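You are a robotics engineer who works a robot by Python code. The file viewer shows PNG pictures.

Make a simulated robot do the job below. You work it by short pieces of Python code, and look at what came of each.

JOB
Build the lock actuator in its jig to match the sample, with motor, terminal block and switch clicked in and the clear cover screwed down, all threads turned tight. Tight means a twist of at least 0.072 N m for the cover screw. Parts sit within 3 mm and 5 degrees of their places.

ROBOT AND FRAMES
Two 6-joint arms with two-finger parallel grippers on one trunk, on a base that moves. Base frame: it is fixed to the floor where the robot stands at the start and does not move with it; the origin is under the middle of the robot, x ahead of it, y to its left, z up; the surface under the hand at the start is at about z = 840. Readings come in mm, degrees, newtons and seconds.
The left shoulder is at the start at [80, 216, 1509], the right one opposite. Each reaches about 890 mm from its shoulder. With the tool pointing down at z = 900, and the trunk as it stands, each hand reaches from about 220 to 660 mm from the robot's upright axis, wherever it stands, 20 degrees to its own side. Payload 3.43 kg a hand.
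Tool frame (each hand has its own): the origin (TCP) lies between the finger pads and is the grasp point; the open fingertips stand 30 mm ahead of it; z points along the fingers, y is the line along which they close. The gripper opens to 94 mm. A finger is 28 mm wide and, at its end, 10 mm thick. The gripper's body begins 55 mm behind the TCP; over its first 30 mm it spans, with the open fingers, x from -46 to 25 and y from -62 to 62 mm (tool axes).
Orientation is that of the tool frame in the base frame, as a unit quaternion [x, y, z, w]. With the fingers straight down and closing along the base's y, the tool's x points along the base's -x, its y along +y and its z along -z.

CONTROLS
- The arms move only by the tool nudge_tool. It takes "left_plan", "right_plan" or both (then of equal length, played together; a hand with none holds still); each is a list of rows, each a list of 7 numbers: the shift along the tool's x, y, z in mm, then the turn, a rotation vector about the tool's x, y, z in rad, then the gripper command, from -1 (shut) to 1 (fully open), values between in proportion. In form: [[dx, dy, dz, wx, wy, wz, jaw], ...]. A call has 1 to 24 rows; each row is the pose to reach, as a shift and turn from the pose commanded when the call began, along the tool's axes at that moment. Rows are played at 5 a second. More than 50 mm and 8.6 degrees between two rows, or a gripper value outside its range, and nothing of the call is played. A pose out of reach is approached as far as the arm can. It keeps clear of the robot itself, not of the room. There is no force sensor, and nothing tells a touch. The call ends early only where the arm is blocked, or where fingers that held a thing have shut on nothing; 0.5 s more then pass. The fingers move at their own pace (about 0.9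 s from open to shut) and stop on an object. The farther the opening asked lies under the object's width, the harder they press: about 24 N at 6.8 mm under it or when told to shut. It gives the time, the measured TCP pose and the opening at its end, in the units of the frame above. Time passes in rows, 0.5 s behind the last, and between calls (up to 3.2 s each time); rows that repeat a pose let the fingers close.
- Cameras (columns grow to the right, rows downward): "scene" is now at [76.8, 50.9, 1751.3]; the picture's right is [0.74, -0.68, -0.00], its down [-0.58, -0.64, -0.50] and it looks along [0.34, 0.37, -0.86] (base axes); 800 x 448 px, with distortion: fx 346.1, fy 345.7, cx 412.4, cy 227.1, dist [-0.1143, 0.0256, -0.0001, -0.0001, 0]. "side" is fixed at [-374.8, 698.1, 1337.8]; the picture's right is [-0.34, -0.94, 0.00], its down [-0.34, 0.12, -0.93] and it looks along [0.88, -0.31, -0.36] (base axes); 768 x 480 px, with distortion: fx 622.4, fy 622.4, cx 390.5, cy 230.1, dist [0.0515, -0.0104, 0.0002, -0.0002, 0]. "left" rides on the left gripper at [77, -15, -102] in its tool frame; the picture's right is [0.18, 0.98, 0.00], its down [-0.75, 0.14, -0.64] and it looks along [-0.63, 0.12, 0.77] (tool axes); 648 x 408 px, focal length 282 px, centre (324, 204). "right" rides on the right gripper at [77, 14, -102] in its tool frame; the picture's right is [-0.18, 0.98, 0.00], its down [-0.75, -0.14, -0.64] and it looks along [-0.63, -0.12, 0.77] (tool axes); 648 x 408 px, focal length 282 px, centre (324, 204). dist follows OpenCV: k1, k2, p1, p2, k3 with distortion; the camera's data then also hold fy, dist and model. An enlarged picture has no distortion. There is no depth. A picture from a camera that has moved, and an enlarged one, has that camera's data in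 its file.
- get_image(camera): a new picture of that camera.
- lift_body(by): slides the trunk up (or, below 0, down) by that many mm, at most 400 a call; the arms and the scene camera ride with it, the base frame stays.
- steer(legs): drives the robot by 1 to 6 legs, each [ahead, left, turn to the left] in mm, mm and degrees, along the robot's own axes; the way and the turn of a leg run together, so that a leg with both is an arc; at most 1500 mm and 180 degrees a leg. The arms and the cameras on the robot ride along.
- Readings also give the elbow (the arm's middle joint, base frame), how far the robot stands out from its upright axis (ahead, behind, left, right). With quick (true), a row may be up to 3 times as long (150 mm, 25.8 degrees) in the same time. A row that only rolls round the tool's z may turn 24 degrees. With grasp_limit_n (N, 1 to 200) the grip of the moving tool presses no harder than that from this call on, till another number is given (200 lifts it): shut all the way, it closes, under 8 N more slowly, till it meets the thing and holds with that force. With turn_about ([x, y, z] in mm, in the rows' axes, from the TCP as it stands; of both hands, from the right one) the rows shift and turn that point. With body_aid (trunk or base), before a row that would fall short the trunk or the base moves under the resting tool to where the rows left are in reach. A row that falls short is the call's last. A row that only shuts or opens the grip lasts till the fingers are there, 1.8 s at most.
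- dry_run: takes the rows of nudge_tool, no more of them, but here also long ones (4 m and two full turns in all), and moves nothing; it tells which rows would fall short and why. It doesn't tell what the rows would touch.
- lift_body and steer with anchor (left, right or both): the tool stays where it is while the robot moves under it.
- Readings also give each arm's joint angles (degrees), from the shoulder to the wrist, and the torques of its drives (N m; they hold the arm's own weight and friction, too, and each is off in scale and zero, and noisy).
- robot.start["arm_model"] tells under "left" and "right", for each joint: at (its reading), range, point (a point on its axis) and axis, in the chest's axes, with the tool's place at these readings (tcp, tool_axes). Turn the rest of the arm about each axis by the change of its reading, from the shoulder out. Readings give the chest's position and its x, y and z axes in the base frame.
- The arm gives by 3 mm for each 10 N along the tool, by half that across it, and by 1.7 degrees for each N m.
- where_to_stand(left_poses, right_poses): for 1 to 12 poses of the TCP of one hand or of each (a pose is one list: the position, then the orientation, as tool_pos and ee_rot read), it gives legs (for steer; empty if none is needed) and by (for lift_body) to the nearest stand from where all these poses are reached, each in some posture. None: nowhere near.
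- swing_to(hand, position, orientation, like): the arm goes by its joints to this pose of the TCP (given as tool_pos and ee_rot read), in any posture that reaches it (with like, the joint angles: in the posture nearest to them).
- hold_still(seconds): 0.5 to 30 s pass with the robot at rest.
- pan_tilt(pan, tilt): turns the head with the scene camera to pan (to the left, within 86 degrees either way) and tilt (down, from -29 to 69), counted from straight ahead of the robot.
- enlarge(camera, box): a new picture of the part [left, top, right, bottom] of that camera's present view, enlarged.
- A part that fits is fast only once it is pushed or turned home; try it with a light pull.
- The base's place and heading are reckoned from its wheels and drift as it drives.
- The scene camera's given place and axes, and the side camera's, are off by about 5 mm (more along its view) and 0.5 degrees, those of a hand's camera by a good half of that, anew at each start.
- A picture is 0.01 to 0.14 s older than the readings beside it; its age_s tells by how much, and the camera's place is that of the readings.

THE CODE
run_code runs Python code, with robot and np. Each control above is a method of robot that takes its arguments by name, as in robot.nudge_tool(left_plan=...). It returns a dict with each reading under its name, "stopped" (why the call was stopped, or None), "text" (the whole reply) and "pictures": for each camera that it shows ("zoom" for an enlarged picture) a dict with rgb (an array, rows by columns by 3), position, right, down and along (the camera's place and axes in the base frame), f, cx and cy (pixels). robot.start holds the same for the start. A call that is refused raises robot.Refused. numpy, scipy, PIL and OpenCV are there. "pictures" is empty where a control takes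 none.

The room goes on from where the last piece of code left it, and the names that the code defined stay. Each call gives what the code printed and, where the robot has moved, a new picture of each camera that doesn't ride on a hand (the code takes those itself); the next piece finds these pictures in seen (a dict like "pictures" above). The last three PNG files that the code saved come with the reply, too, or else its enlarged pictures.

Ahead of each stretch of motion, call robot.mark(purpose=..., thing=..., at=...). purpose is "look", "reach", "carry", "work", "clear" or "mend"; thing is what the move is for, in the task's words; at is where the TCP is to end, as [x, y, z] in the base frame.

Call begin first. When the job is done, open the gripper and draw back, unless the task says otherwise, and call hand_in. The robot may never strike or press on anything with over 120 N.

Request:
begin()

```text
The code runs in /workdir/runs/start0.
t: 0.0
left_tool_pos: [400.9, 497.0, 1062.1]
left_ee_rot: [0.0, 1.0, -0.001, 0.001]
left_width: 94.1
left_joint angles: [41.3, 13.9, 0.0, 101.4, 0.0, -115.2, -41.3]
left_joint torques: [0.88, 13.34, 0.62, 6.97, -0.01, -0.11, -0.06]
left_elbow: [173.6, 299.1, 1165.1]
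right_tool_pos: [527.8, 68.3, 1061.5]
right_ee_rot: [-0.001, 1.0, -0.001, 0.001]
right_width: 94.0
right_joint angles: [-32.5, 30.3, 0.0, 75.9, 0.0, -106.2, 32.5]
right_joint torques: [0.01, 16.29, -0.84, 7.23, 0.03, 0.05, -0.08]
right_elbow: [262.3, -99.0, 1212.3]
trunk travel left (down, up): [-840.0, 0.0]
robot x, y, heading: [2.9, 0.4, 0.0]
stands out: [580.0, 332.0, 559.0, 312.0]
chest position: [0.5, 0.4, 1508.1]
chest axes: [[1.0, 0.0, -0.0002], [0.0, 1.0, -0.0001], [0.0002, 0.0001, 1.0]]
head pan, tilt: [47.5, 59.7]
at 0 s; pictures: scene, side
```

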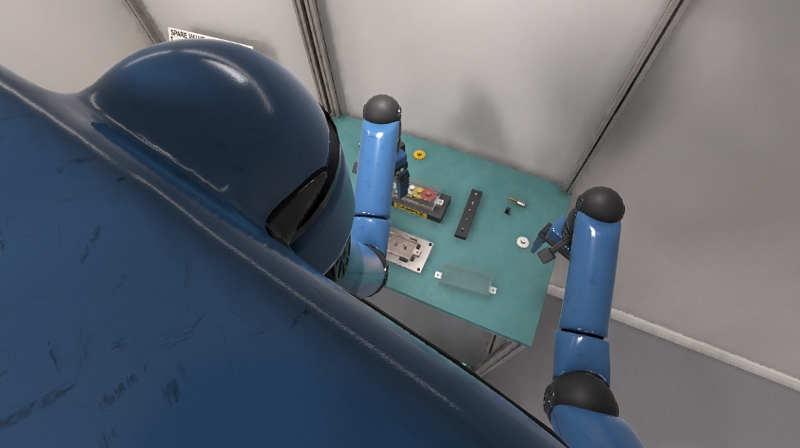

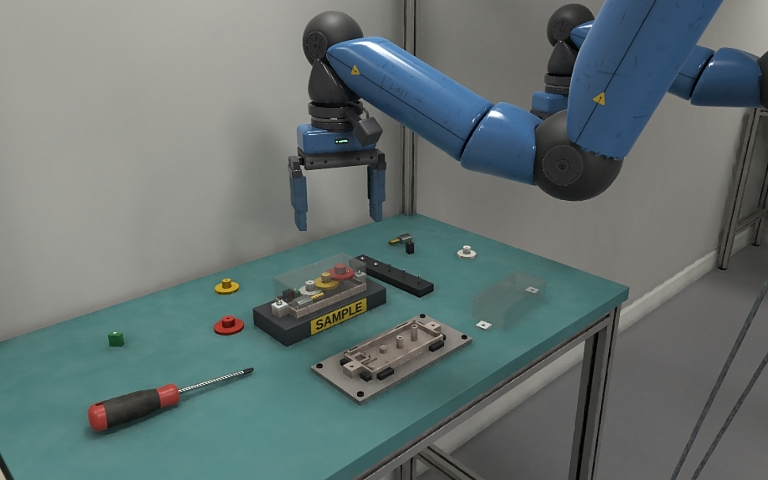

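```python
print(robot.start.keys())
print(robot.start['arm_model'])
from PIL import Image
def save(p,name):
    Image.fromarray(p['rgb']).save(name)
def cam(p): return {k:v for k,v in p.items() if k!='rgb'}
print({k:cam(v) for k,v in robot.start['pictures'].items()})
r=robot.enlarge(camera='side',box=[240,240,400,350]); save(r['pictures']['zoom'],'a.png'); print(r['text']); print(cam(r['pictures']['zoom']), r['pictures']['zoom']['rgb'].shape)
r=robot.enlarge(camera='side',box=[305,300,480,410]); save(r['pictures']['zoom'],'b.png')
r=robot.get_image(camera='left'); save(r['pictures']['left'],'c.png'); print(cam(r['pictures']['left']))
```

```text
dict_keys(['stopped', 'text', 't', 'left_tool_pos', 'left_ee_rot', 'left_width', 'left_joint angles', 'left_joint torques', 'left_elbow', 'right_tool_pos', 'right_ee_rot', 'right_width', 'right_joint angles', 'right_joint torques', 'right_elbow', 'trunk travel left (down, up)', 'robot x, y, heading', 'stands out', 'chest position', 'chest axes', 'head pan, tilt', 'pictures', 'arm_model'])
{'left': {'at': [41.28, 13.87, 0.0, 101.35, 0.0, -115.17, -41.28], 'range': [[-107.0, 107.0], [-66.0, 124.0], [0.0, 0.0], [2.0, 147.0], [-164.0, 164.0], [-115.0, 115.0], [-172.0, 172.0]], 'point': [[79.6, 215.4, 102.1], [79.7, 215.4, 0.3], [99.3, 232.7, -105.3], [172.0, 296.5, -342.7], [253.0, 367.6, -332.9], [399.8, 496.4, -240.8], [399.8, 496.5, -310.8]], 'axis': [[-0.0002, -0.0001, 1.0], [0.6597, -0.7515, 0.0001], [0.0, 0.0, 0.0], [0.6597, -0.7515, 0.0001], [-0.6797, -0.5968, -0.4264], [0.6598, -0.7515, 0.0], [-0.0009, -0.0008, 1.0]], 'slides': [False, False, False, False, False, False, False], 'tcp': [400.0, 496.6, -445.8], 'tool_axes': [[-1.0, 0.0, -0.0009], [0.0, 1.0, 0.0008], [0.0009, 0.0008, -1.0]]}, 'right': {'at': [-32.46, 30.27, 0.0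, 75.95, 0.0, -106.22, 32.46], 'range': [[-107.0, 107.0], [-66.0, 124.0], [0.0, 0.0], [2.0, 147.0], [-164.0, 164.0], [-115.0, 115.0], [-172.0, 172.0]], 'point': [[79.6, -215.8, 102.1], [79.7, -215.8, 0.2], [125.9, -186.4, -93.7], [260.9, -100.6, -294.1], [351.9, -42.7, -301.2], [526.9, 68.6, -240.9], [526.9, 68.6, -310.9]], 'axis': [[0.0002, 0.0001, -1.0], [0.5367, -0.8438, 0.0], [0.0, 0.0, 0.0], [0.5367, -0.8438, 0.0], [0.8102, 0.5153, 0.2795], [0.5366, -0.8438, 0.0001], [0.0002, 0.0001, -1.0]], 'slides': [False, False, False, False, False, False, False], 'tcp': [526.9, 68.6, -445.9], 'tool_axes': [[-1.0, 0.0001, -0.0002], [0.0001, 1.0, 0.0001], [0.0002, 0.0001, -1.0]]}}
{'scene': {'position': array([  76.8,   50.9, 1751.3]), 'right': array([ 7.378e-01, -6.750e-01, -1.000e-04]), 'down': array([-0.5827, -0.6369, -0.5047]), 'along': array([ 0.3406,  0.3724, -0.8633]), 'f': 346.1, 'cx': 412.4, 'cy': 227.1, 'fy': 345.7, 'dist': array([-1.143e-01,  2.560e-02, -1.000e-04, -1.000e-04,  0.000e+00]), 'model': 'radial', 'age_s': 0.028}, 'right': {'position': array([ 450.7,   83.7, 1164.5]), 'right': array([1.839e-01, 9.829e-01, 1.000e-04]), 'down': array([ 0.7545, -0.1412,  0.6409]), 'along': array([ 0.63  , -0.1178, -0.7676]), 'f': 282.5, 'cx': 324.0, 'cy': 204.0, 'age_s': 0.035}, 'left': {'position': array([ 321.7,  482.2, 1163.1]), 'right': array([-1.846e-01,  9.828e-01, -9.000e-04]), 'down': array([0.7528, 0.1419, 0.6427]), 'along': array([ 0.6318,  0.1179, -0.7661]), 'f': 282.5, 'cx': 324.0, 'cy': 204.0, 'age_s': 0.039}, 'side': {'position': array([-374.8,  698.1, 1337.8]), 'right': array([-0.3374, -0.9414,  0.    ]), 'down': array([-0.3403,  0.1219, -0.9324]), 'along': array([ 0.8777, -0.3146, -0.3614]), 'f': 622.4, 'cx': 390.5, 'cy': 230.1, 'fy': 622.4, 'dist': array([ 0.0515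, -0.0104,  0.0002, -0.0002,  0.    ]), 'model': 'radial', 'age_s': 0.042}}
4.37 times; it has an f, cx and cy of its own
{'position': array([-374.8,  698.1, 1337.8]), 'right': array([-0.3374, -0.9414,  0.    ]), 'down': array([-0.3403,  0.1219, -0.9324]), 'along': array([ 0.8777, -0.3146, -0.3614]), 'f': 2720.8, 'cx': 690.9, 'cy': -43.1, 'age_s': 0.042} (480, 768, 3)
{'position': array([ 321.7,  482.2, 1163.1]), 'right': array([-1.846e-01,  9.828e-01, -9.000e-04]), 'down': array([0.7528, 0.1419, 0.6427]), 'along': array([ 0.6318,  0.1179, -0.7661]), 'f': 282.5, 'cx': 324.0, 'cy': 204.0, 'age_s': 0.039}
at 0 s; pictures: a.png, b.png, c.png
```

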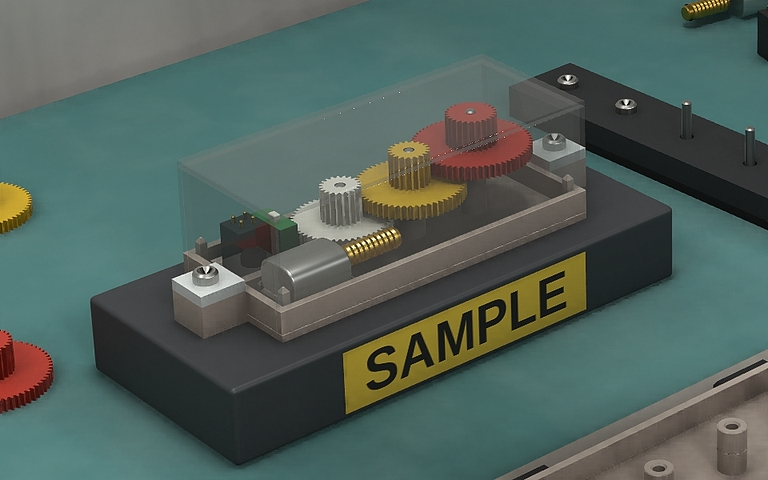

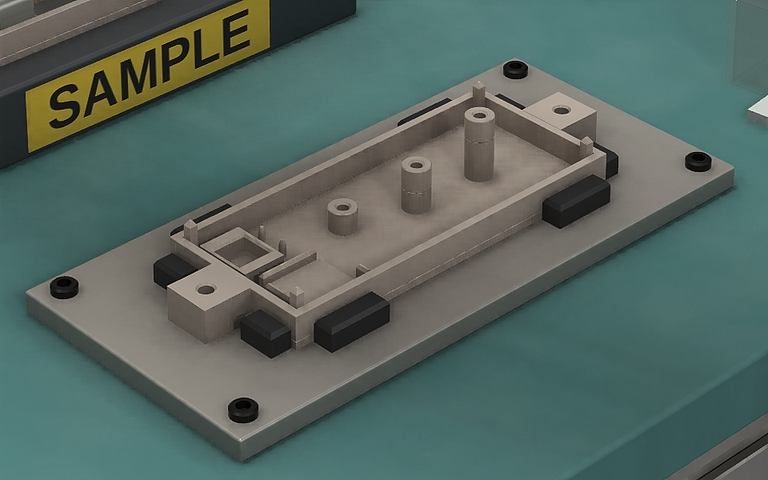

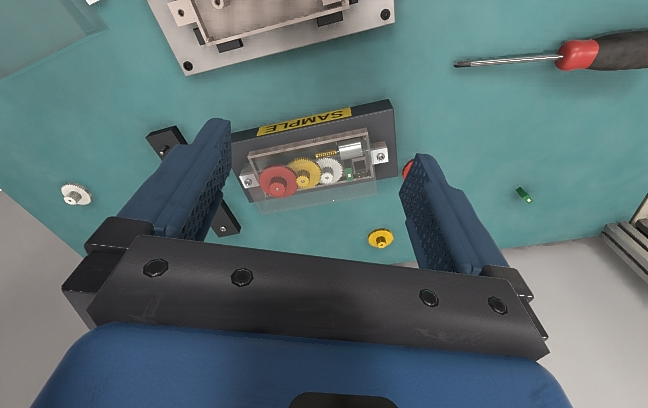

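```python
def zoom(c,box,name=None):
    r=robot.enlarge(camera=c,box=box); p=r['pictures']['zoom']
    if name: save(p,name)
    return p
Z={}
Z['l_sample']=zoom('left',[235,110,405,215],'a.png')
Z['l_sample2']=zoom('left',[310,130,400,190],'b.png')
r=robot.get_image(camera='right'); save(r['pictures']['right'],'c.png'); Z['r0']=r['pictures']['right']
```

```text
at 0 s; pictures: a.png, b.png, c.png
```

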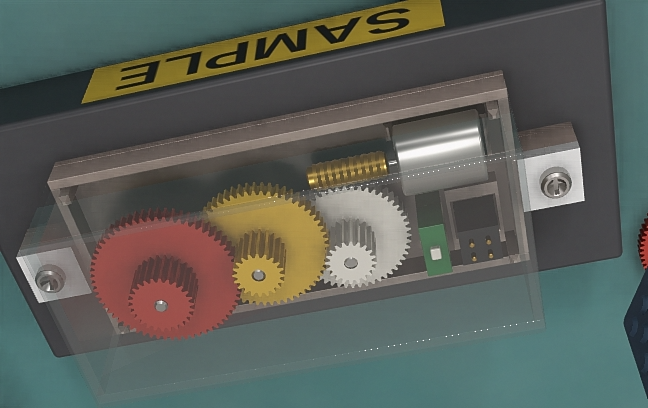

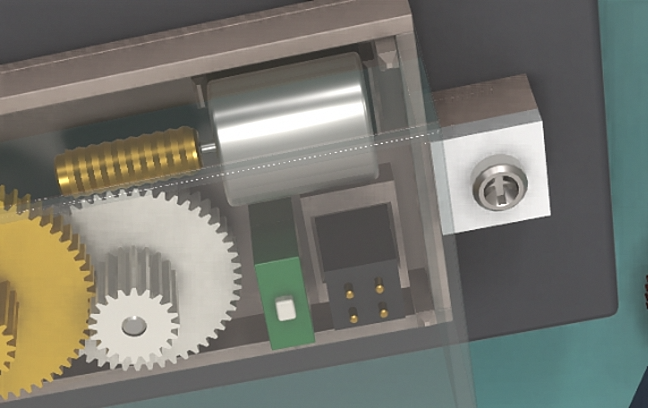

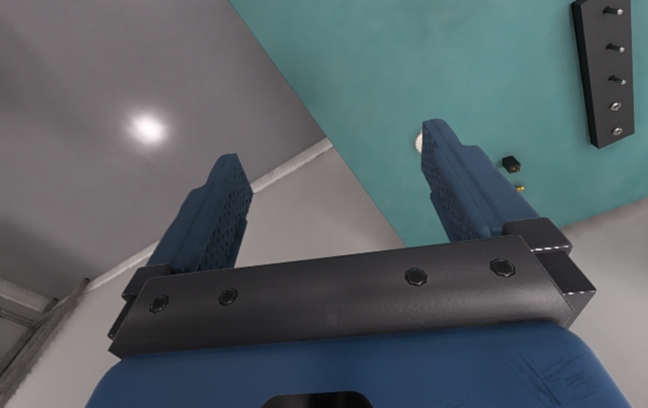

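```python
Z['s_rack']=zoom('side',[345,225,485,305],'a.png')
Z['s_cover']=zoom('side',[455,260,565,340],'b.png')
Z['s_left']=zoom('side',[80,270,280,440],'c.png')
```

```text
at 0 s; pictures: a.png, b.png, c.png
```

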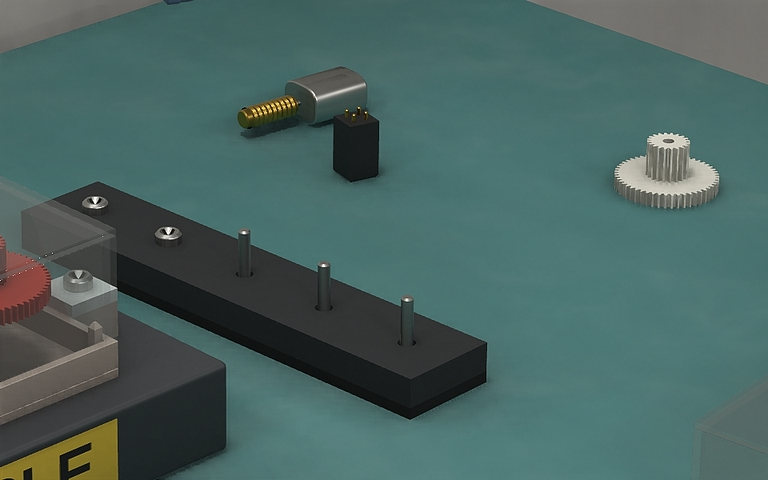

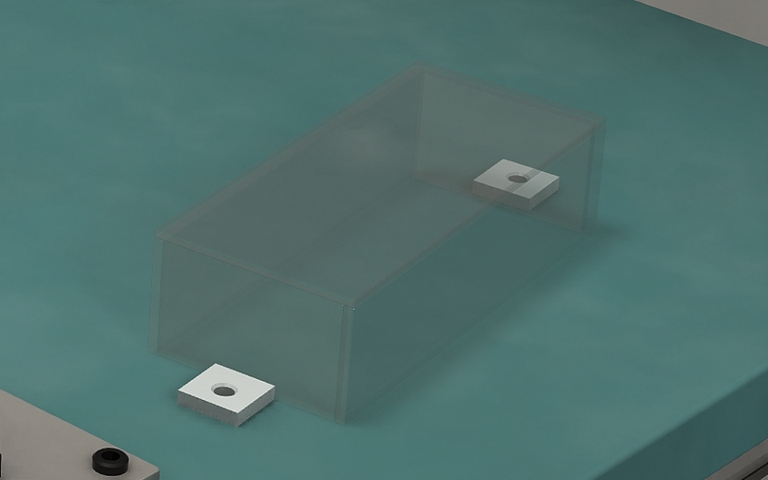

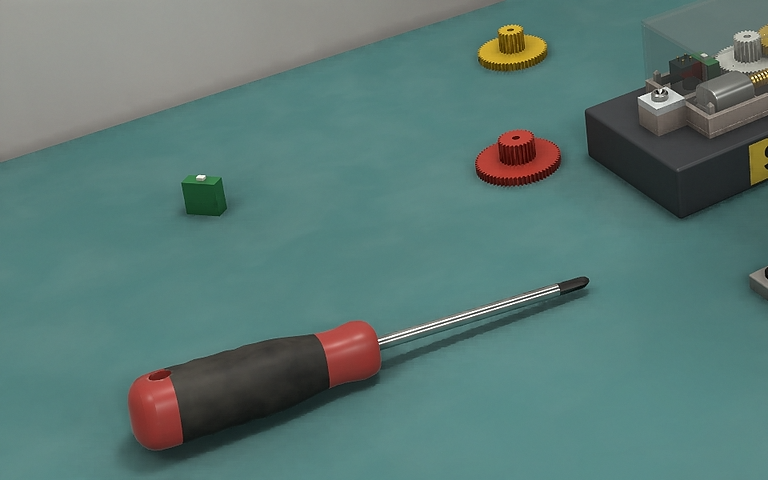

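```python
Z['c_all']=zoom('scene',[370,130,570,320],'a.png')
Z['c_rack']=zoom('scene',[440,180,550,255],'b.png')
Z['c_jig']=zoom('scene',[370,170,470,280],'c.png')
```

```text
at 0 s; pictures: a.png, b.png, c.png
```

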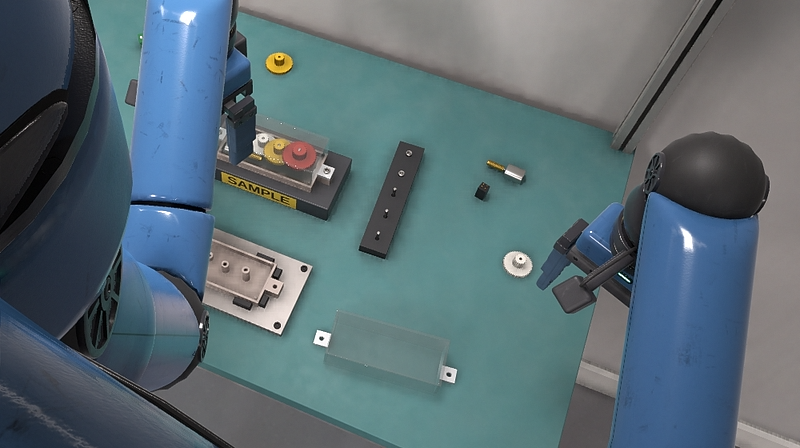

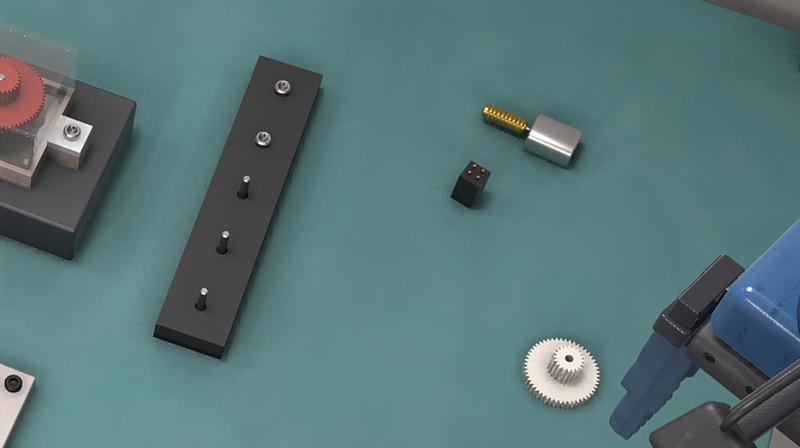

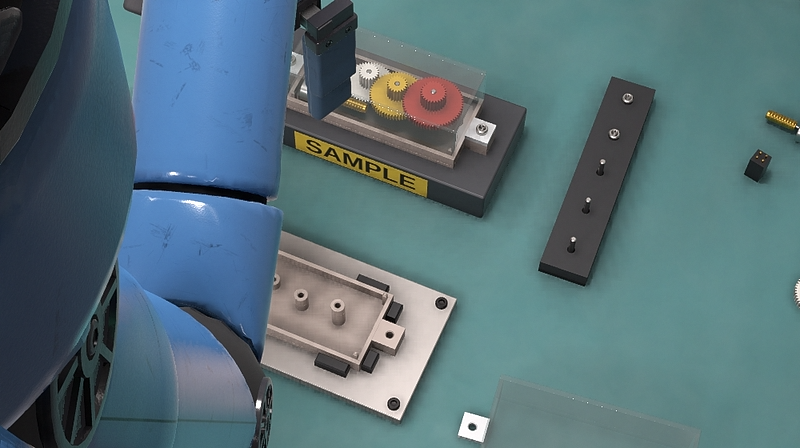

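```python
Z['sign']=zoom('scene',[150,10,270,70],'a.png')
Z['s_jig1']=zoom('side',[335,335,400,380],'b.png')
Z['s_sam1']=zoom('side',[265,270,335,320],'c.png')
```

```text
at 0 s; pictures: a.png, b.png, c.png
```

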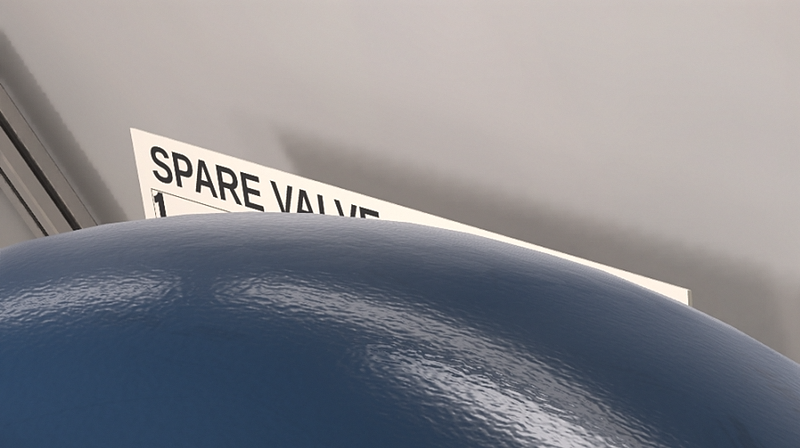

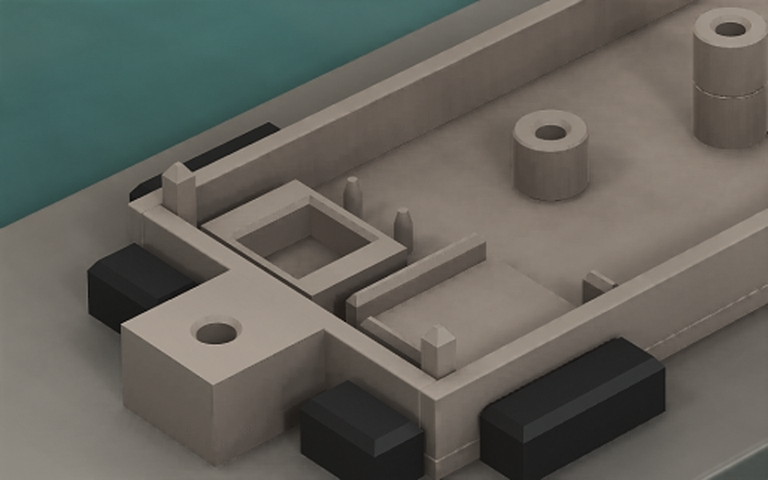

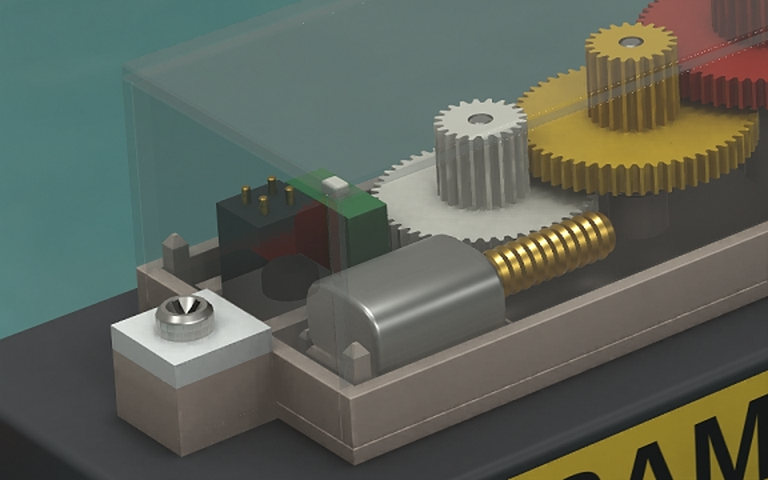

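```python
import time, cv2
from scipy.spatial.transform import Rotation as Rot
from scipy.optimize import least_squares
np.set_printoptions(precision=2,suppress=True,linewidth=160)
def ray(p,u,v):
    if 'dist' in p:
        K=np.array([[p['f'],0,p['cx']],[0,p.get('fy',p['f']),p['cy']],[0,0,1]])
        x,y=cv2.undistortPoints(np.array([[[u,v]]],float),K,np.array(p['dist']))[0,0]
    else: x,y=(u-p['cx'])/p['f'],(v-p['cy'])/p['f']
    d=x*p['right']+y*p['down']+p['along']; return np.array(p['position'],float),d/np.linalg.norm(d)
def onz(p,u,v,z):
    o,d=ray(p,u,v); return o+d*(z-o[2])/d[2]
def tri(obs):
    A=np.zeros((3,3));b=np.zeros(3);R=[]
    for p,u,v in obs:
        o,d=ray(p,u,v);M=np.eye(3)-np.outer(d,d);A+=M;b+=M@o;R.append((o,M))
    X=np.linalg.solve(A,b); return X,[round(float(np.linalg.norm(M@(X-o))),2) for o,M in R]
def proj(p,X):
    d=np.asarray(X,float)-p['position']; z=d@p['along']
    x=d@p['right']/z;y=d@p['down']/z
    if 'dist' in p:
        k=p['dist'];r2=x*x+y*y;s=1+k[0]*r2+k[1]*r2*r2;x=x*s;y=y*s
    return np.stack([p['cx']+p['f']*x,p['cy']+p.get('fy',p['f'])*y],-1)
Z['s_jig']=zoom('side',[305,300,480,410])
Z['s_sam']=zoom('side',[240,240,400,350])
print('screw1',tri([(Z['s_rack'],95,202),(Z['c_rack'],282,86)]))
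print('screw2',tri([(Z['s_rack'],168,233),(Z['c_rack'],263,138)]))
print('pin1',tri([(Z['s_rack'],245,231),(Z['c_rack'],246,179)]))
print('pin2',tri([(Z['s_rack'],324,264),(Z['c_rack'],225,234)]))
print('pin3',tri([(Z['s_rack'],408,298),(Z['c_rack'],204,291)]))
print('white',tri([(Z['s_rack'],668,141),(Z['c_rack'],569,358)]))
print('term',tri([(Z['s_rack'],356,118),(Z['c_rack'],477,172)]))
print('wormtip',tri([(Z['s_rack'],243,118),(Z['c_rack'],483,111)]))
print('boss3',tri([(Z['s_jig'],480,115),(Z['c_jig'],338,305)]))
print('boss2',tri([(Z['s_jig'],416,164),(Z['c_jig'],300,294)]))
print('earR',tri([(Z['s_jig'],562,110),(Z['c_jig'],389,335)]))
print('bolt',tri([(Z['s_jig'],515,66),(Z['c_jig'],441,302)]))
print('bolt',tri([(Z['s_jig'],698,158),(Z['c_jig'],394,403)]))
print('coverL',tri([(Z['s_cover'],224,390),(Z['c_all'],322,338)]))
print('coverR',tri([(Z['s_cover'],517,179),(Z['c_all'],449,375)]))
Z['s_grip']=zoom('side',[275,130,400,240],'a.png')
Z['c_grip']=zoom('scene',[520,205,590,270],'b.png')
Z['l_fing']=zoom('left',[150,100,300,250],'c.png')
```

```text
screw1 (array([655.53, 386.24, 865.24]), [1.15, 1.15])
screw2 (array([623.38, 370.49, 864.77]), [1.08, 1.08])
pin1 (array([590.48, 354.69, 877.03]), [1.06, 1.06])
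pin2 (array([558.22, 339.28, 876.77]), [1.1, 1.1])
pin3 (array([525.97, 323.43, 876.63]), [1.24, 1.24])
white (array([636.43, 178.17, 866.2 ]), [1.53, 1.53])
term (array([686.05, 278.55, 869.92]), [1.61, 1.61])
wormtip (array([729.07, 305.76, 856.52]), [0.75, 0.75])
boss3 (array([364.39, 397.21, 879.07]), [1.28, 1.28])
boss2 (array([352.47, 424.41, 872.62]), [1.34, 1.34])
earR (array([379.41, 360.71, 865.76]), [1.27, 1.27])
bolt (array([427.92, 357.88, 857.06]), [1.22, 1.22])
bolt (array([349.57, 323.36, 856.17]), [1.47, 1.47])
coverL (array([379.94, 275.69, 849.54]), [1.68, 1.68])
coverR (array([458.39, 139.68, 850.31]), [1.45, 1.45])
at 0 s; pictures: a.png, b.png, c.png
```

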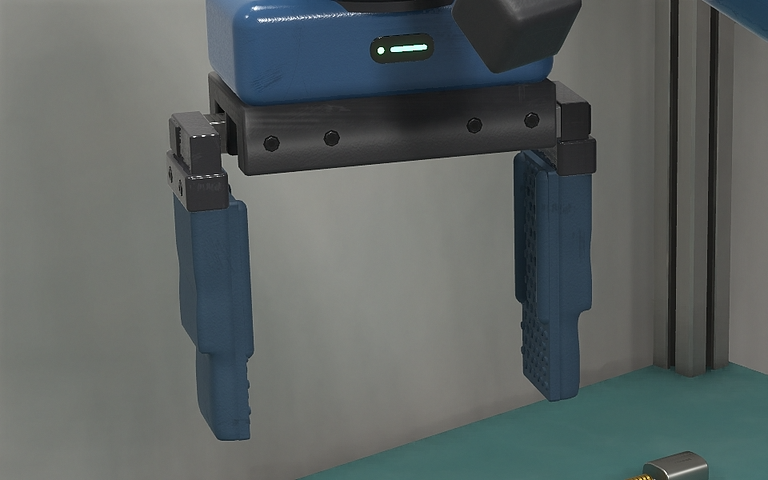

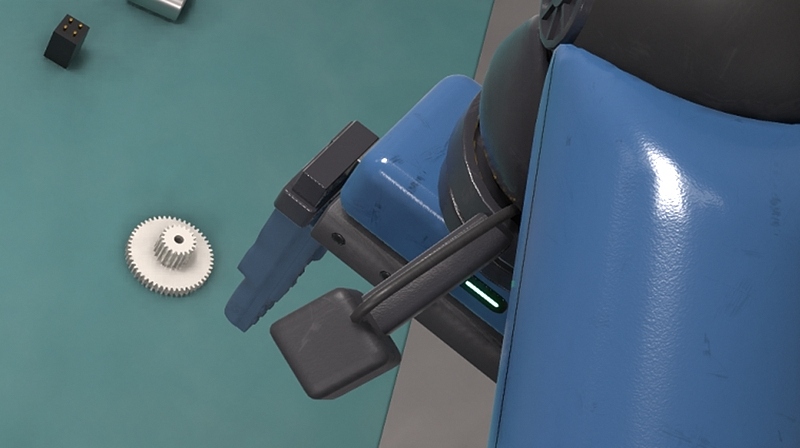

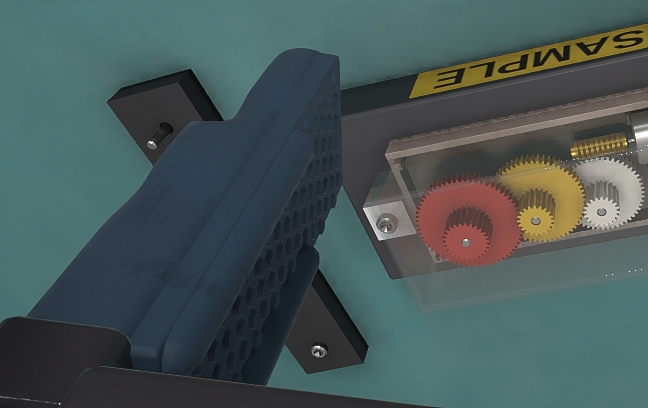

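```python
Z['l_jig']=zoom('left',[140,0,410,90],'a.png')
Z['l_drv']=zoom('left',[440,10,648,100],'b.png')
Z['l_sw']=zoom('left',[495,170,555,215],'c.png')
```

```text
at 0 s; pictures: a.png, b.png, c.png
```

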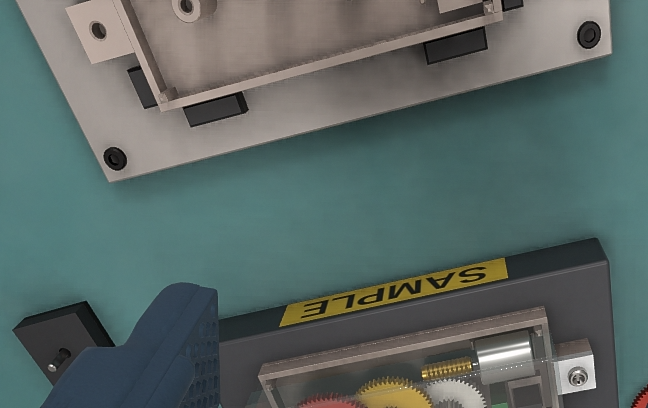

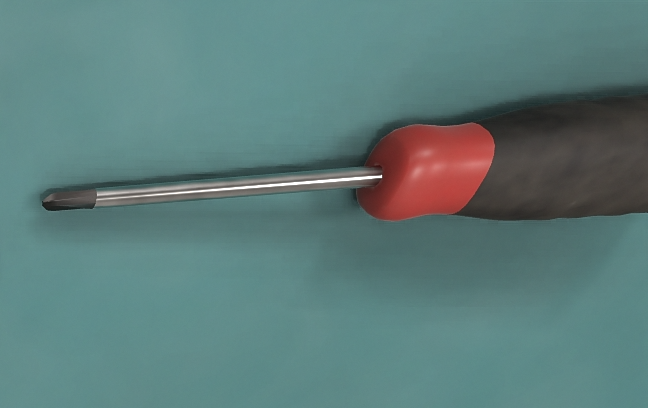

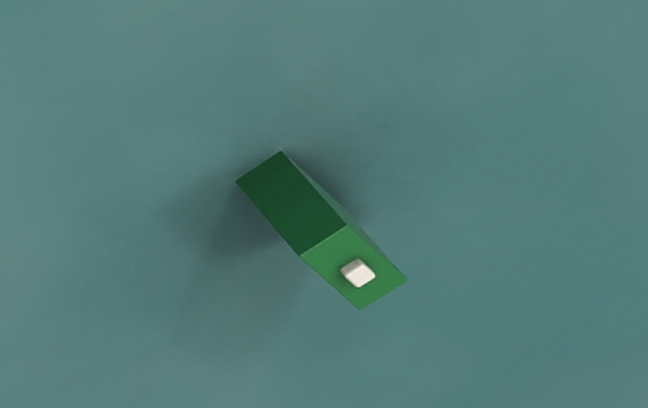

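```python
Z['l_tip']=zoom('left',[445,45,505,85],'a.png')
Z['s_sw']=zoom('side',[95,322,140,355],'b.png')
Z['r_rack']=zoom('right',[560,0,648,150],'c.png')
```

```text
at 0 s; pictures: a.png, b.png, c.png
```

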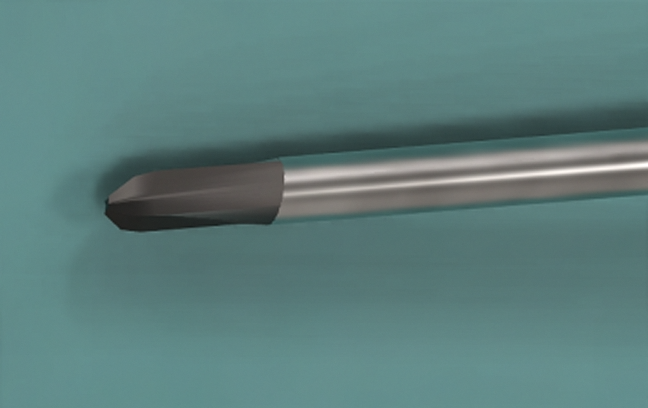

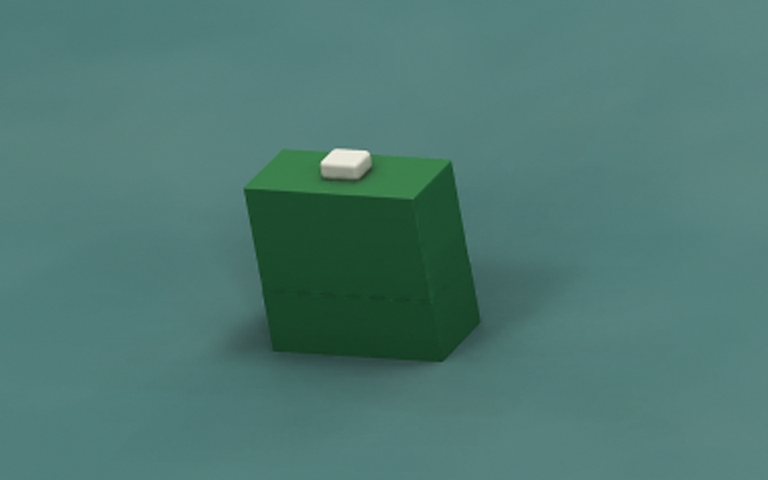

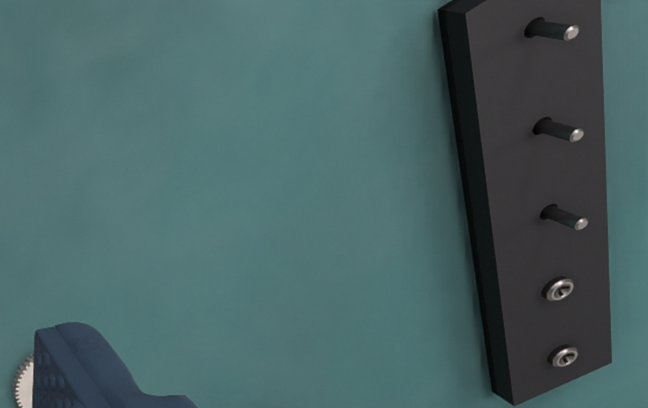

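```python
from PIL import ImageDraw
SZ={'side':(768,480),'scene':(800,448),'left':(648,408),'right':(648,408)}
def full(c): return robot.get_image(camera=c)['pictures'][c]
def zat(c,X,mag=6,name=None,base=None):
    b=base if base is not None else full(c)
    u,v=proj(b,X); W,H=SZ[c]; w,h=W/mag/2,H/mag/2
    u=min(max(u,w),W-w); v=min(max(v,h),H-h)
    p=zoom(c,[float(u-w),float(v-h),float(u+w),float(v+h)],name); p['cam']=c
    return p
P0={}
P0['boltFL']=tri([(Z['s_jig'],64,284),(Z['l_jig'],589,35)])
P0['boltFR']=tri([(Z['s_jig'],515,66),(Z['l_jig'],114,159),(Z['c_jig'],441,302)])
P0['earR']=tri([(Z['s_jig'],562,110),(Z['l_jig'],98,30),(Z['c_jig'],389,335)])
P0['boss3']=tri([(Z['s_jig'],480,115),(Z['l_jig'],186,6),(Z['c_jig'],338,305)])
P0['Sw']=tri([(Z['s_sam'],340,184),(Z['l_sample'],351,263),(Z['c_jig'],370,71)])
P0['Sy']=tri([(Z['s_sam'],409,149),(Z['l_sample'],259,276),(Z['c_jig'],397,83)])
P0['Sr']=tri([(Z['s_sam'],470,112),(Z['l_sample'],161,306),(Z['c_jig'],433,91)])
P0['switch']=tri([(Z['s_sw'],346,157),(Z['l_sw'],359,275)])
P0['tip']=tri([(Z['s_left'],589,281),(Z['l_tip'],105,207)])
P0['neck']=tri([(Z['s_left'],378,342),(Z['l_drv'],380,177)])
P0['pin3']=tri([(Z['s_rack'],408,298),(Z['c_rack'],204,291),(Z['r_rack'],572,32),(Z['l_fing'],151,145)])
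P0['pin1']=tri([(Z['s_rack'],245,231),(Z['c_rack'],246,179),(Z['r_rack'],582,224)])
P0['scr1']=tri([(Z['s_rack'],95,201),(Z['c_rack'],282,86),(Z['r_rack'],566,357),(Z['l_fing'],319,351)])
for k,v in P0.items(): print(k,v)
S0=robot.start['pictures']
print('yellow',tri([(Z['s_left'],511,29),(Z['c_all'],279,57)]))
print('red',onz(Z['s_left'],516,138,863))
print('butt',onz(Z['s_left'],135,415,860))
for uv in [(628,288),(412,213),(330,478),(0,342)]: print(uv,onz(S0['side'],*uv,846))
for uv in [(532,346),(570,190),(385,288),(335,117)]: print(uv,onz(S0['scene'],*uv,846))
r=robot.start
print(r['left_tool_pos'],r['left_ee_rot'],r['left_joint angles'], r['chest position'])
print(robot.get_image(camera='left').keys())
with np.printoptions(precision=6): print(cam(full('left')))
```

```text
boltFL (array([344.1 , 543.07, 857.33]), [0.51, 0.51])
boltFR (array([425.45, 359.05, 857.08]), [1.33, 3.66, 3.19])
earR (array([377.42, 361.98, 865.8 ]), [1.52, 3.18, 2.8])
boss3 (array([362.19, 398.33, 879.58]), [1.3, 2.96, 2.85])
Sw (array([502.12, 518.32, 905.21]), [1.07, 4.39, 3.52])
Sy (array([505.31, 491.96, 913.63]), [1.02, 4.09, 3.33])
Sr (array([516.88, 465.71, 919.32]), [1.13, 4.12, 3.29])
switch (array([511.45, 804.09, 865.75]), [2.95, 2.95])
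tip (array([373.39, 627.15, 851.23]), [1.15, 1.15])
neck (array([345.49, 724.88, 858.24]), [1.2, 1.2])
pin3 (array([524.06, 324.71, 875.56]), [1.95, 3.08, 1.1, 4.82])
pin1 (array([589.2 , 354.82, 877.62]), [0.85, 1.57, 0.9])
scr1 (array([652.97, 386.97, 863.61]), [2.36, 3.83, 0.22, 5.71])
yellow (array([643.75, 635.73, 865.55]), [0.36, 0.36])
red [508.19 647.19 863.  ]
butt [325.2  824.49 860.  ]
(628, 288) [414.87 -27.22 846.  ]
(412, 213) [907.33 184.8  846.  ]
(330, 478) [148.12 579.64 846.  ]
(0, 342) [584.34 965.7  846.  ]
(532, 346) [421.5  -29.58 846.  ]
(570, 190) [916.57 193.47 846.  ]
(385, 288) [246.77 348.73 846.  ]
(335, 117) [544.56 998.41 846.  ]
[400.9, 497.0, 1062.1] [0.0, 1.0, -0.001, 0.001] [41.3, 13.9, 0.0, 101.4, 0.0, -115.2, -41.3] [0.5, 0.4, 1508.1]
dict_keys(['stopped', 'text', 'taken', 'pictures'])
{'position': array([ 321.7,  482.2, 1163.1]), 'right': array([-0.1846,  0.9828, -0.0009]), 'down': array([0.7528, 0.1419, 0.6427]), 'along': array([ 0.6318,  0.1179, -0.7661]), 'f': 282.5, 'cx': 324.0, 'cy': 204.0, 'age_s': 0.039}
at 0 s; pictures: none, as the robot has not moved
```

```python
def Rdown(yaw,tilt=0):
    # yaw: heading of tool -x (camera looks along that heading); tilt: about tool y
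    return (Rot.from_euler('z',yaw,degrees=True)*Rot.from_quat([0,1,0,0])*Rot.from_euler('y',tilt,degrees=True))
def pose(p,R): return [float(x) for x in p]+[float(x) for x in R.as_quat()]
L=[pose([511,804,880],Rdown(-20)),pose([644,636,885],Rdown(24)),pose([508,647,885],Rdown(24)),pose([348,433,890],Rdown(24)),pose([348,433,950],Rdown(24)),pose([335,775,880],Rdown(100))]
Rr=[pose([735,280,880],Rdown(114)),pose([655,386,895],Rdown(24)),pose([636,178,885],Rdown(24)),pose([348,433,890],Rdown(24)),pose([348,433,950],Rdown(114)),pose([419,207,890],Rdown(120))]
print(robot.where_to_stand(left_poses=L,right_poses=Rr)['text'])
print(robot.where_to_stand(right_poses=Rr)['text'])
print(robot.where_to_stand(left_poses=L)['text'])
zoom('side',[380,280,768,480],'a.png');zoom('scene',[370,270,570,410],'b.png');
```

```text
legs: None
by: None
legs: [[75.0, 75.0, 0.0], [0.0, 0.0, 60.0]]
by: -100.0
legs: [[75.0, 300.0, 0.0], [0.0, 0.0, -15.0]]
by: -100.0
at 0 s; pictures: scene, side, a.png, b.png
```

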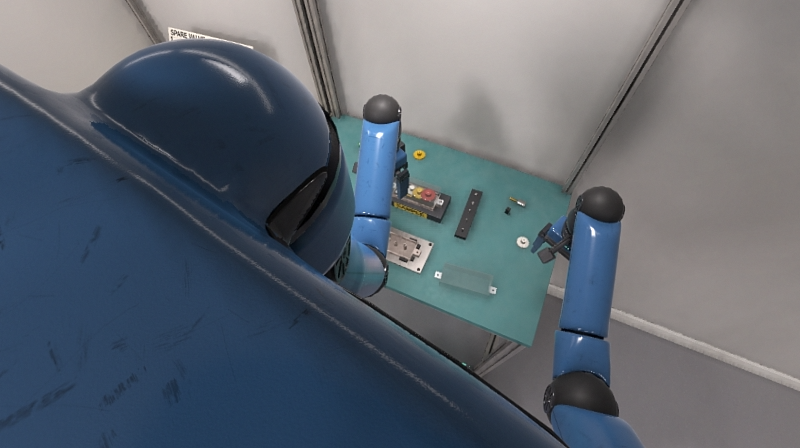

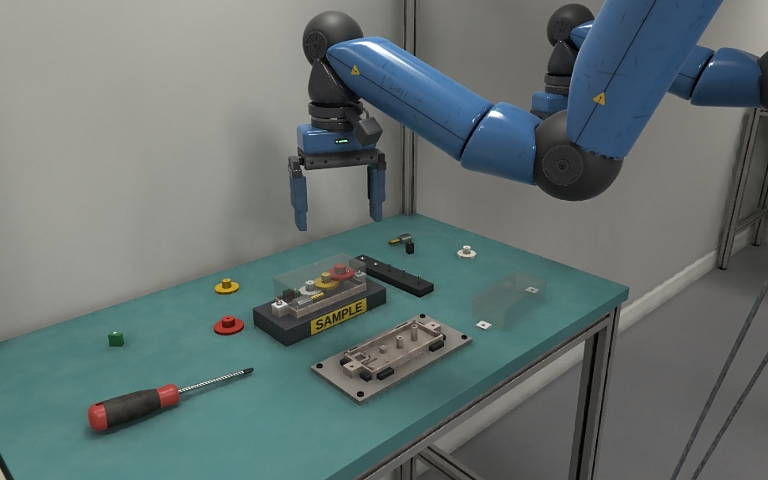

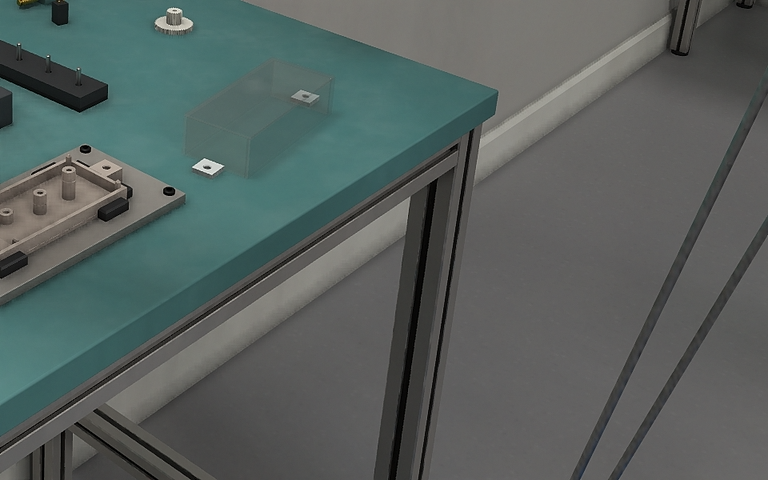

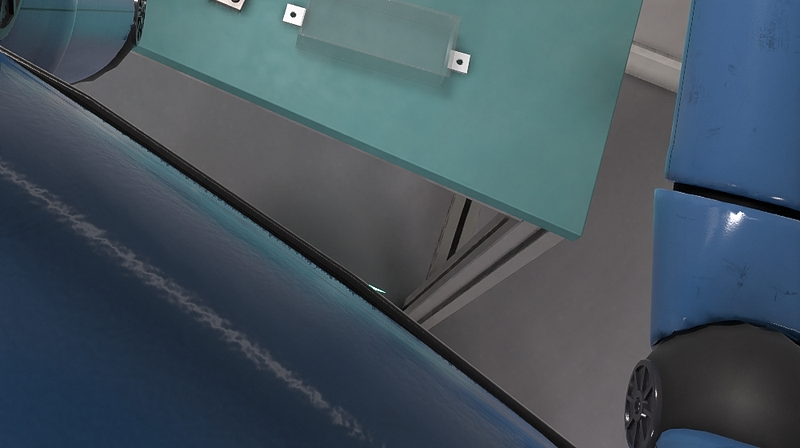

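```python
AM=robot.start['arm_model']
def fk(side,q):
    m=AM[side]; T=Rot.identity(); t=np.zeros(3); pts=[]
    for i in range(7):
        a=np.array(m['axis'][i]); p=np.array(m['point'][i]); pts.append(T.apply(p)+t)
        if np.linalg.norm(a)<.5: continue
        Ri=Rot.from_rotvec(a/np.linalg.norm(a)*np.radians(q[i]-m['at'][i]))
        t=t+T.apply(p-Ri.apply(p)); T=T*Ri
    return T.apply(np.array(m['tcp']))+t, T*Rot.from_matrix(np.array(m['tool_axes']).T), np.array(pts)
IDX=[0,1,3,4,5,6]
def ik(side,p,R,q0,chest=(0,0,1508),head=0):
    C=Rot.from_euler('z',head,degrees=True); pl=C.inv().apply(np.array(p,float)-chest); Rl=C.inv()*R
    rg=np.array(AM[side]['range'])[IDX]
    def f(x):
        q=np.zeros(7);q[IDX]=x;a,b,_=fk(side,q); return np.r_[a-pl,200*(b*Rl.inv()).as_rotvec()]
    s=least_squares(f,np.clip(np.array(q0,float)[IDX],rg[:,0]+.01,rg[:,1]-.01),bounds=(rg[:,0],rg[:,1]))
    q=np.zeros(7);q[IDX]=s.x; return q,np.linalg.norm(s.fun)
TH=23.7; U=np.array([np.cos(np.radians(TH)),np.sin(np.radians(TH)),0]); V=np.array([-U[1],U[0],0]); EZ=np.array([0,0,1.])
def uv(u,v,z): return u*U+v*V+z*EZ
def touv(X): return np.array([X@U,X@V,X[2]])
for u in [800,850,880,910,940,980]:
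    r=robot.where_to_stand(left_poses=[pose(uv(u,330,885),Rdown(24))],right_poses=[pose(uv(u,150,885),Rdown(24))])
    print(u,r['legs'],r['by'], None if not r['legs'] else touv(np.array(r['legs'][0][:2]+[0])))
zoom('side',[640,250,768,480],'a.png');
```

```text
800 [[75.0, 300.0, 0.0], [0.0, 0.0, 15.0]] -200.0 [189.26 244.55   0.  ]
850 None None None
880 None None None
910 None None None
940 None None None
980 None None None
at 0 s; pictures: scene, side, a.png
```

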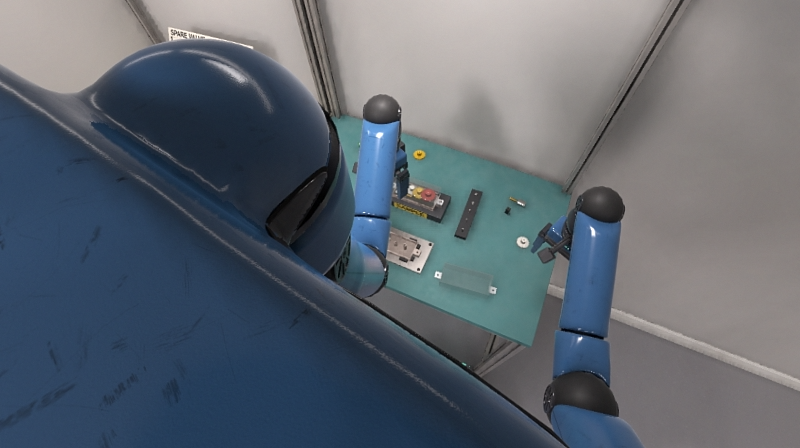

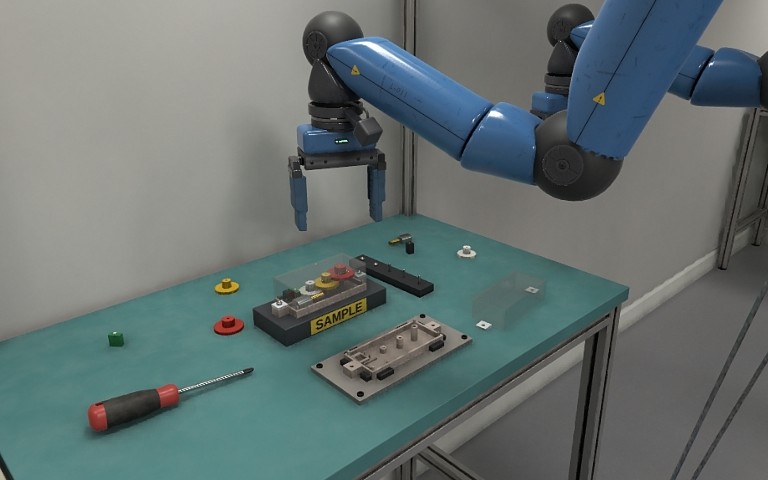

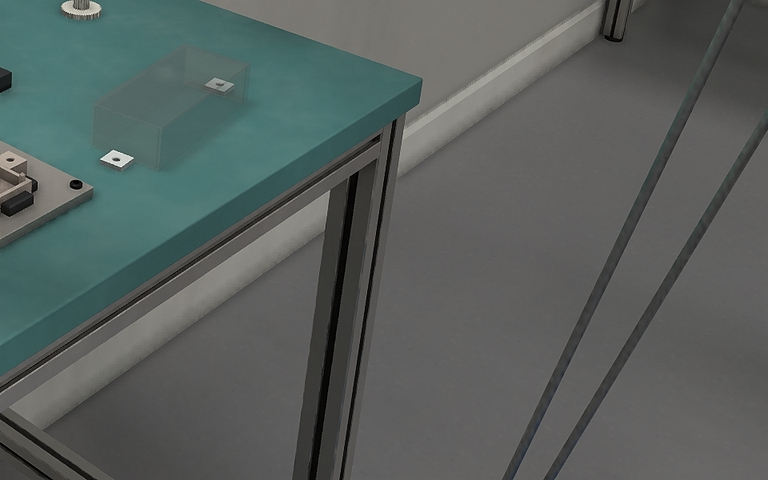

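```python
import pickle
def snap(c,box=None,pts=None,pad=12,mag=6):
    b=full(c); W,H=SZ[c]; w,h=W/mag,H/mag
    boxes=[]
    if pts is not None:
        for g in pts:
            q=proj(b,np.atleast_2d(np.array(g,float))); boxes.append([*(q.min(0)-pad),*(q.max(0)+pad)])
    if box is not None: boxes+= [box] if np.isscalar(box[0]) else list(box)
    if not boxes: boxes=[[0,0,W,H]]
    tiles=[]
    for bx in boxes:
        x0,y0,x1,y1=max(bx[0],0),max(bx[1],0),min(bx[2],W),min(bx[3],H)
        if x1<=x0 or y1<=y0: continue
        nx=int(np.ceil(max(x1-x0-w*.92,0)/(w*.9)))+1; ny=int(np.ceil(max(y1-y0-h*.92,0)/(h*.9)))+1
        for i in range(nx):
            for j in range(ny):
                u=(x0+x1)/2+(i-(nx-1)/2)*w*.9; v=(y0+y1)/2+(j-(ny-1)/2)*h*.9
                u=round(min(max(u-w/2,0),W-w)); v=round(min(max(v-h/2,0),H-h))
                tiles.append(zoom(c,[float(u),float(v),float(min(u+w,W)),float(min(v+h,H))]))
    b=dict(b); b['tiles']=tiles; b['cam']=c; b['state']={k:v for k,v in ST.items() if k not in('pictures','text')}
    return b
ST=dict(robot.start)
def sample_n(s,x,y):
    # x,y: normalised undistorted image coords
    if 'dist' in s:
        k=s['dist'];r2=x*x+y*y;g=1+k[0]*r2+k[1]*r2*r2
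    else: g=1
    out=cv2.remap(s['rgb'],(s['cx']+s['f']*x*g-.5).astype('f4'),(s['cy']+s.get('fy',s['f'])*y*g-.5).astype('f4'),cv2.INTER_CUBIC)
    best=np.zeros(x.shape)+1.5
    for t in s.get('tiles',[]):
        H,W=t['rgb'].shape[:2]; u=t['cx']+t['f']*x; v=t['cy']+t['f']*y
        m=np.minimum(np.minimum(u,W-u),np.minimum(v,H-v)); k=m>best
        if k.any():
            o=cv2.remap(t['rgb'],(u-.5).astype('f4'),(v-.5).astype('f4'),cv2.INTER_CUBIC); out[k]=o[k]; best[k]=m[k]
    return out
t0=time.time()
SN={}
SN['side0']=snap('side',box=[[80,225,560,440],[275,130,400,240]]);print(time.time()-t0,len(SN['side0']['tiles']))
SN['scene0']=snap('scene',box=[380,140,560,305]);print(time.time()-t0)
SN['left0']=snap('left',box=[50,0,648,260]);print(time.time()-t0)
SN['right0']=snap('right',box=[[400,0,648,260],[140,140,270,280]]);print(time.time()-t0)
for k in SN: print(k,[(t['f'],t['cx'],t['cy']) for t in SN[k]['tiles'][:3]])
```

```text
14.95730972290039 19
19.292173147201538
30.344043731689453
41.16776514053345
side0 [(3764.0, 2177.8, 60.4), (3752.2, 2170.5, -367.0), (3748.2, 2164.5, -791.9)]
scene0 [(2027.4, 416.3, 649.7), (2060.6, 416.5, 252.5), (2035.0, 416.4, -146.8)]
left0 [(1695.3, 1926.0, 1224.0), (1695.3, 1926.0, 1014.0), (1695.3, 1926.0, 648.0)]
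right0 [(1695.3, -294.0, 1224.0), (1695.3, -294.0, 1014.0), (1695.3, -294.0, 648.0)]
at 0 s; pictures: 126_zoom.png, 127_zoom.png, 128_zoom.png
```

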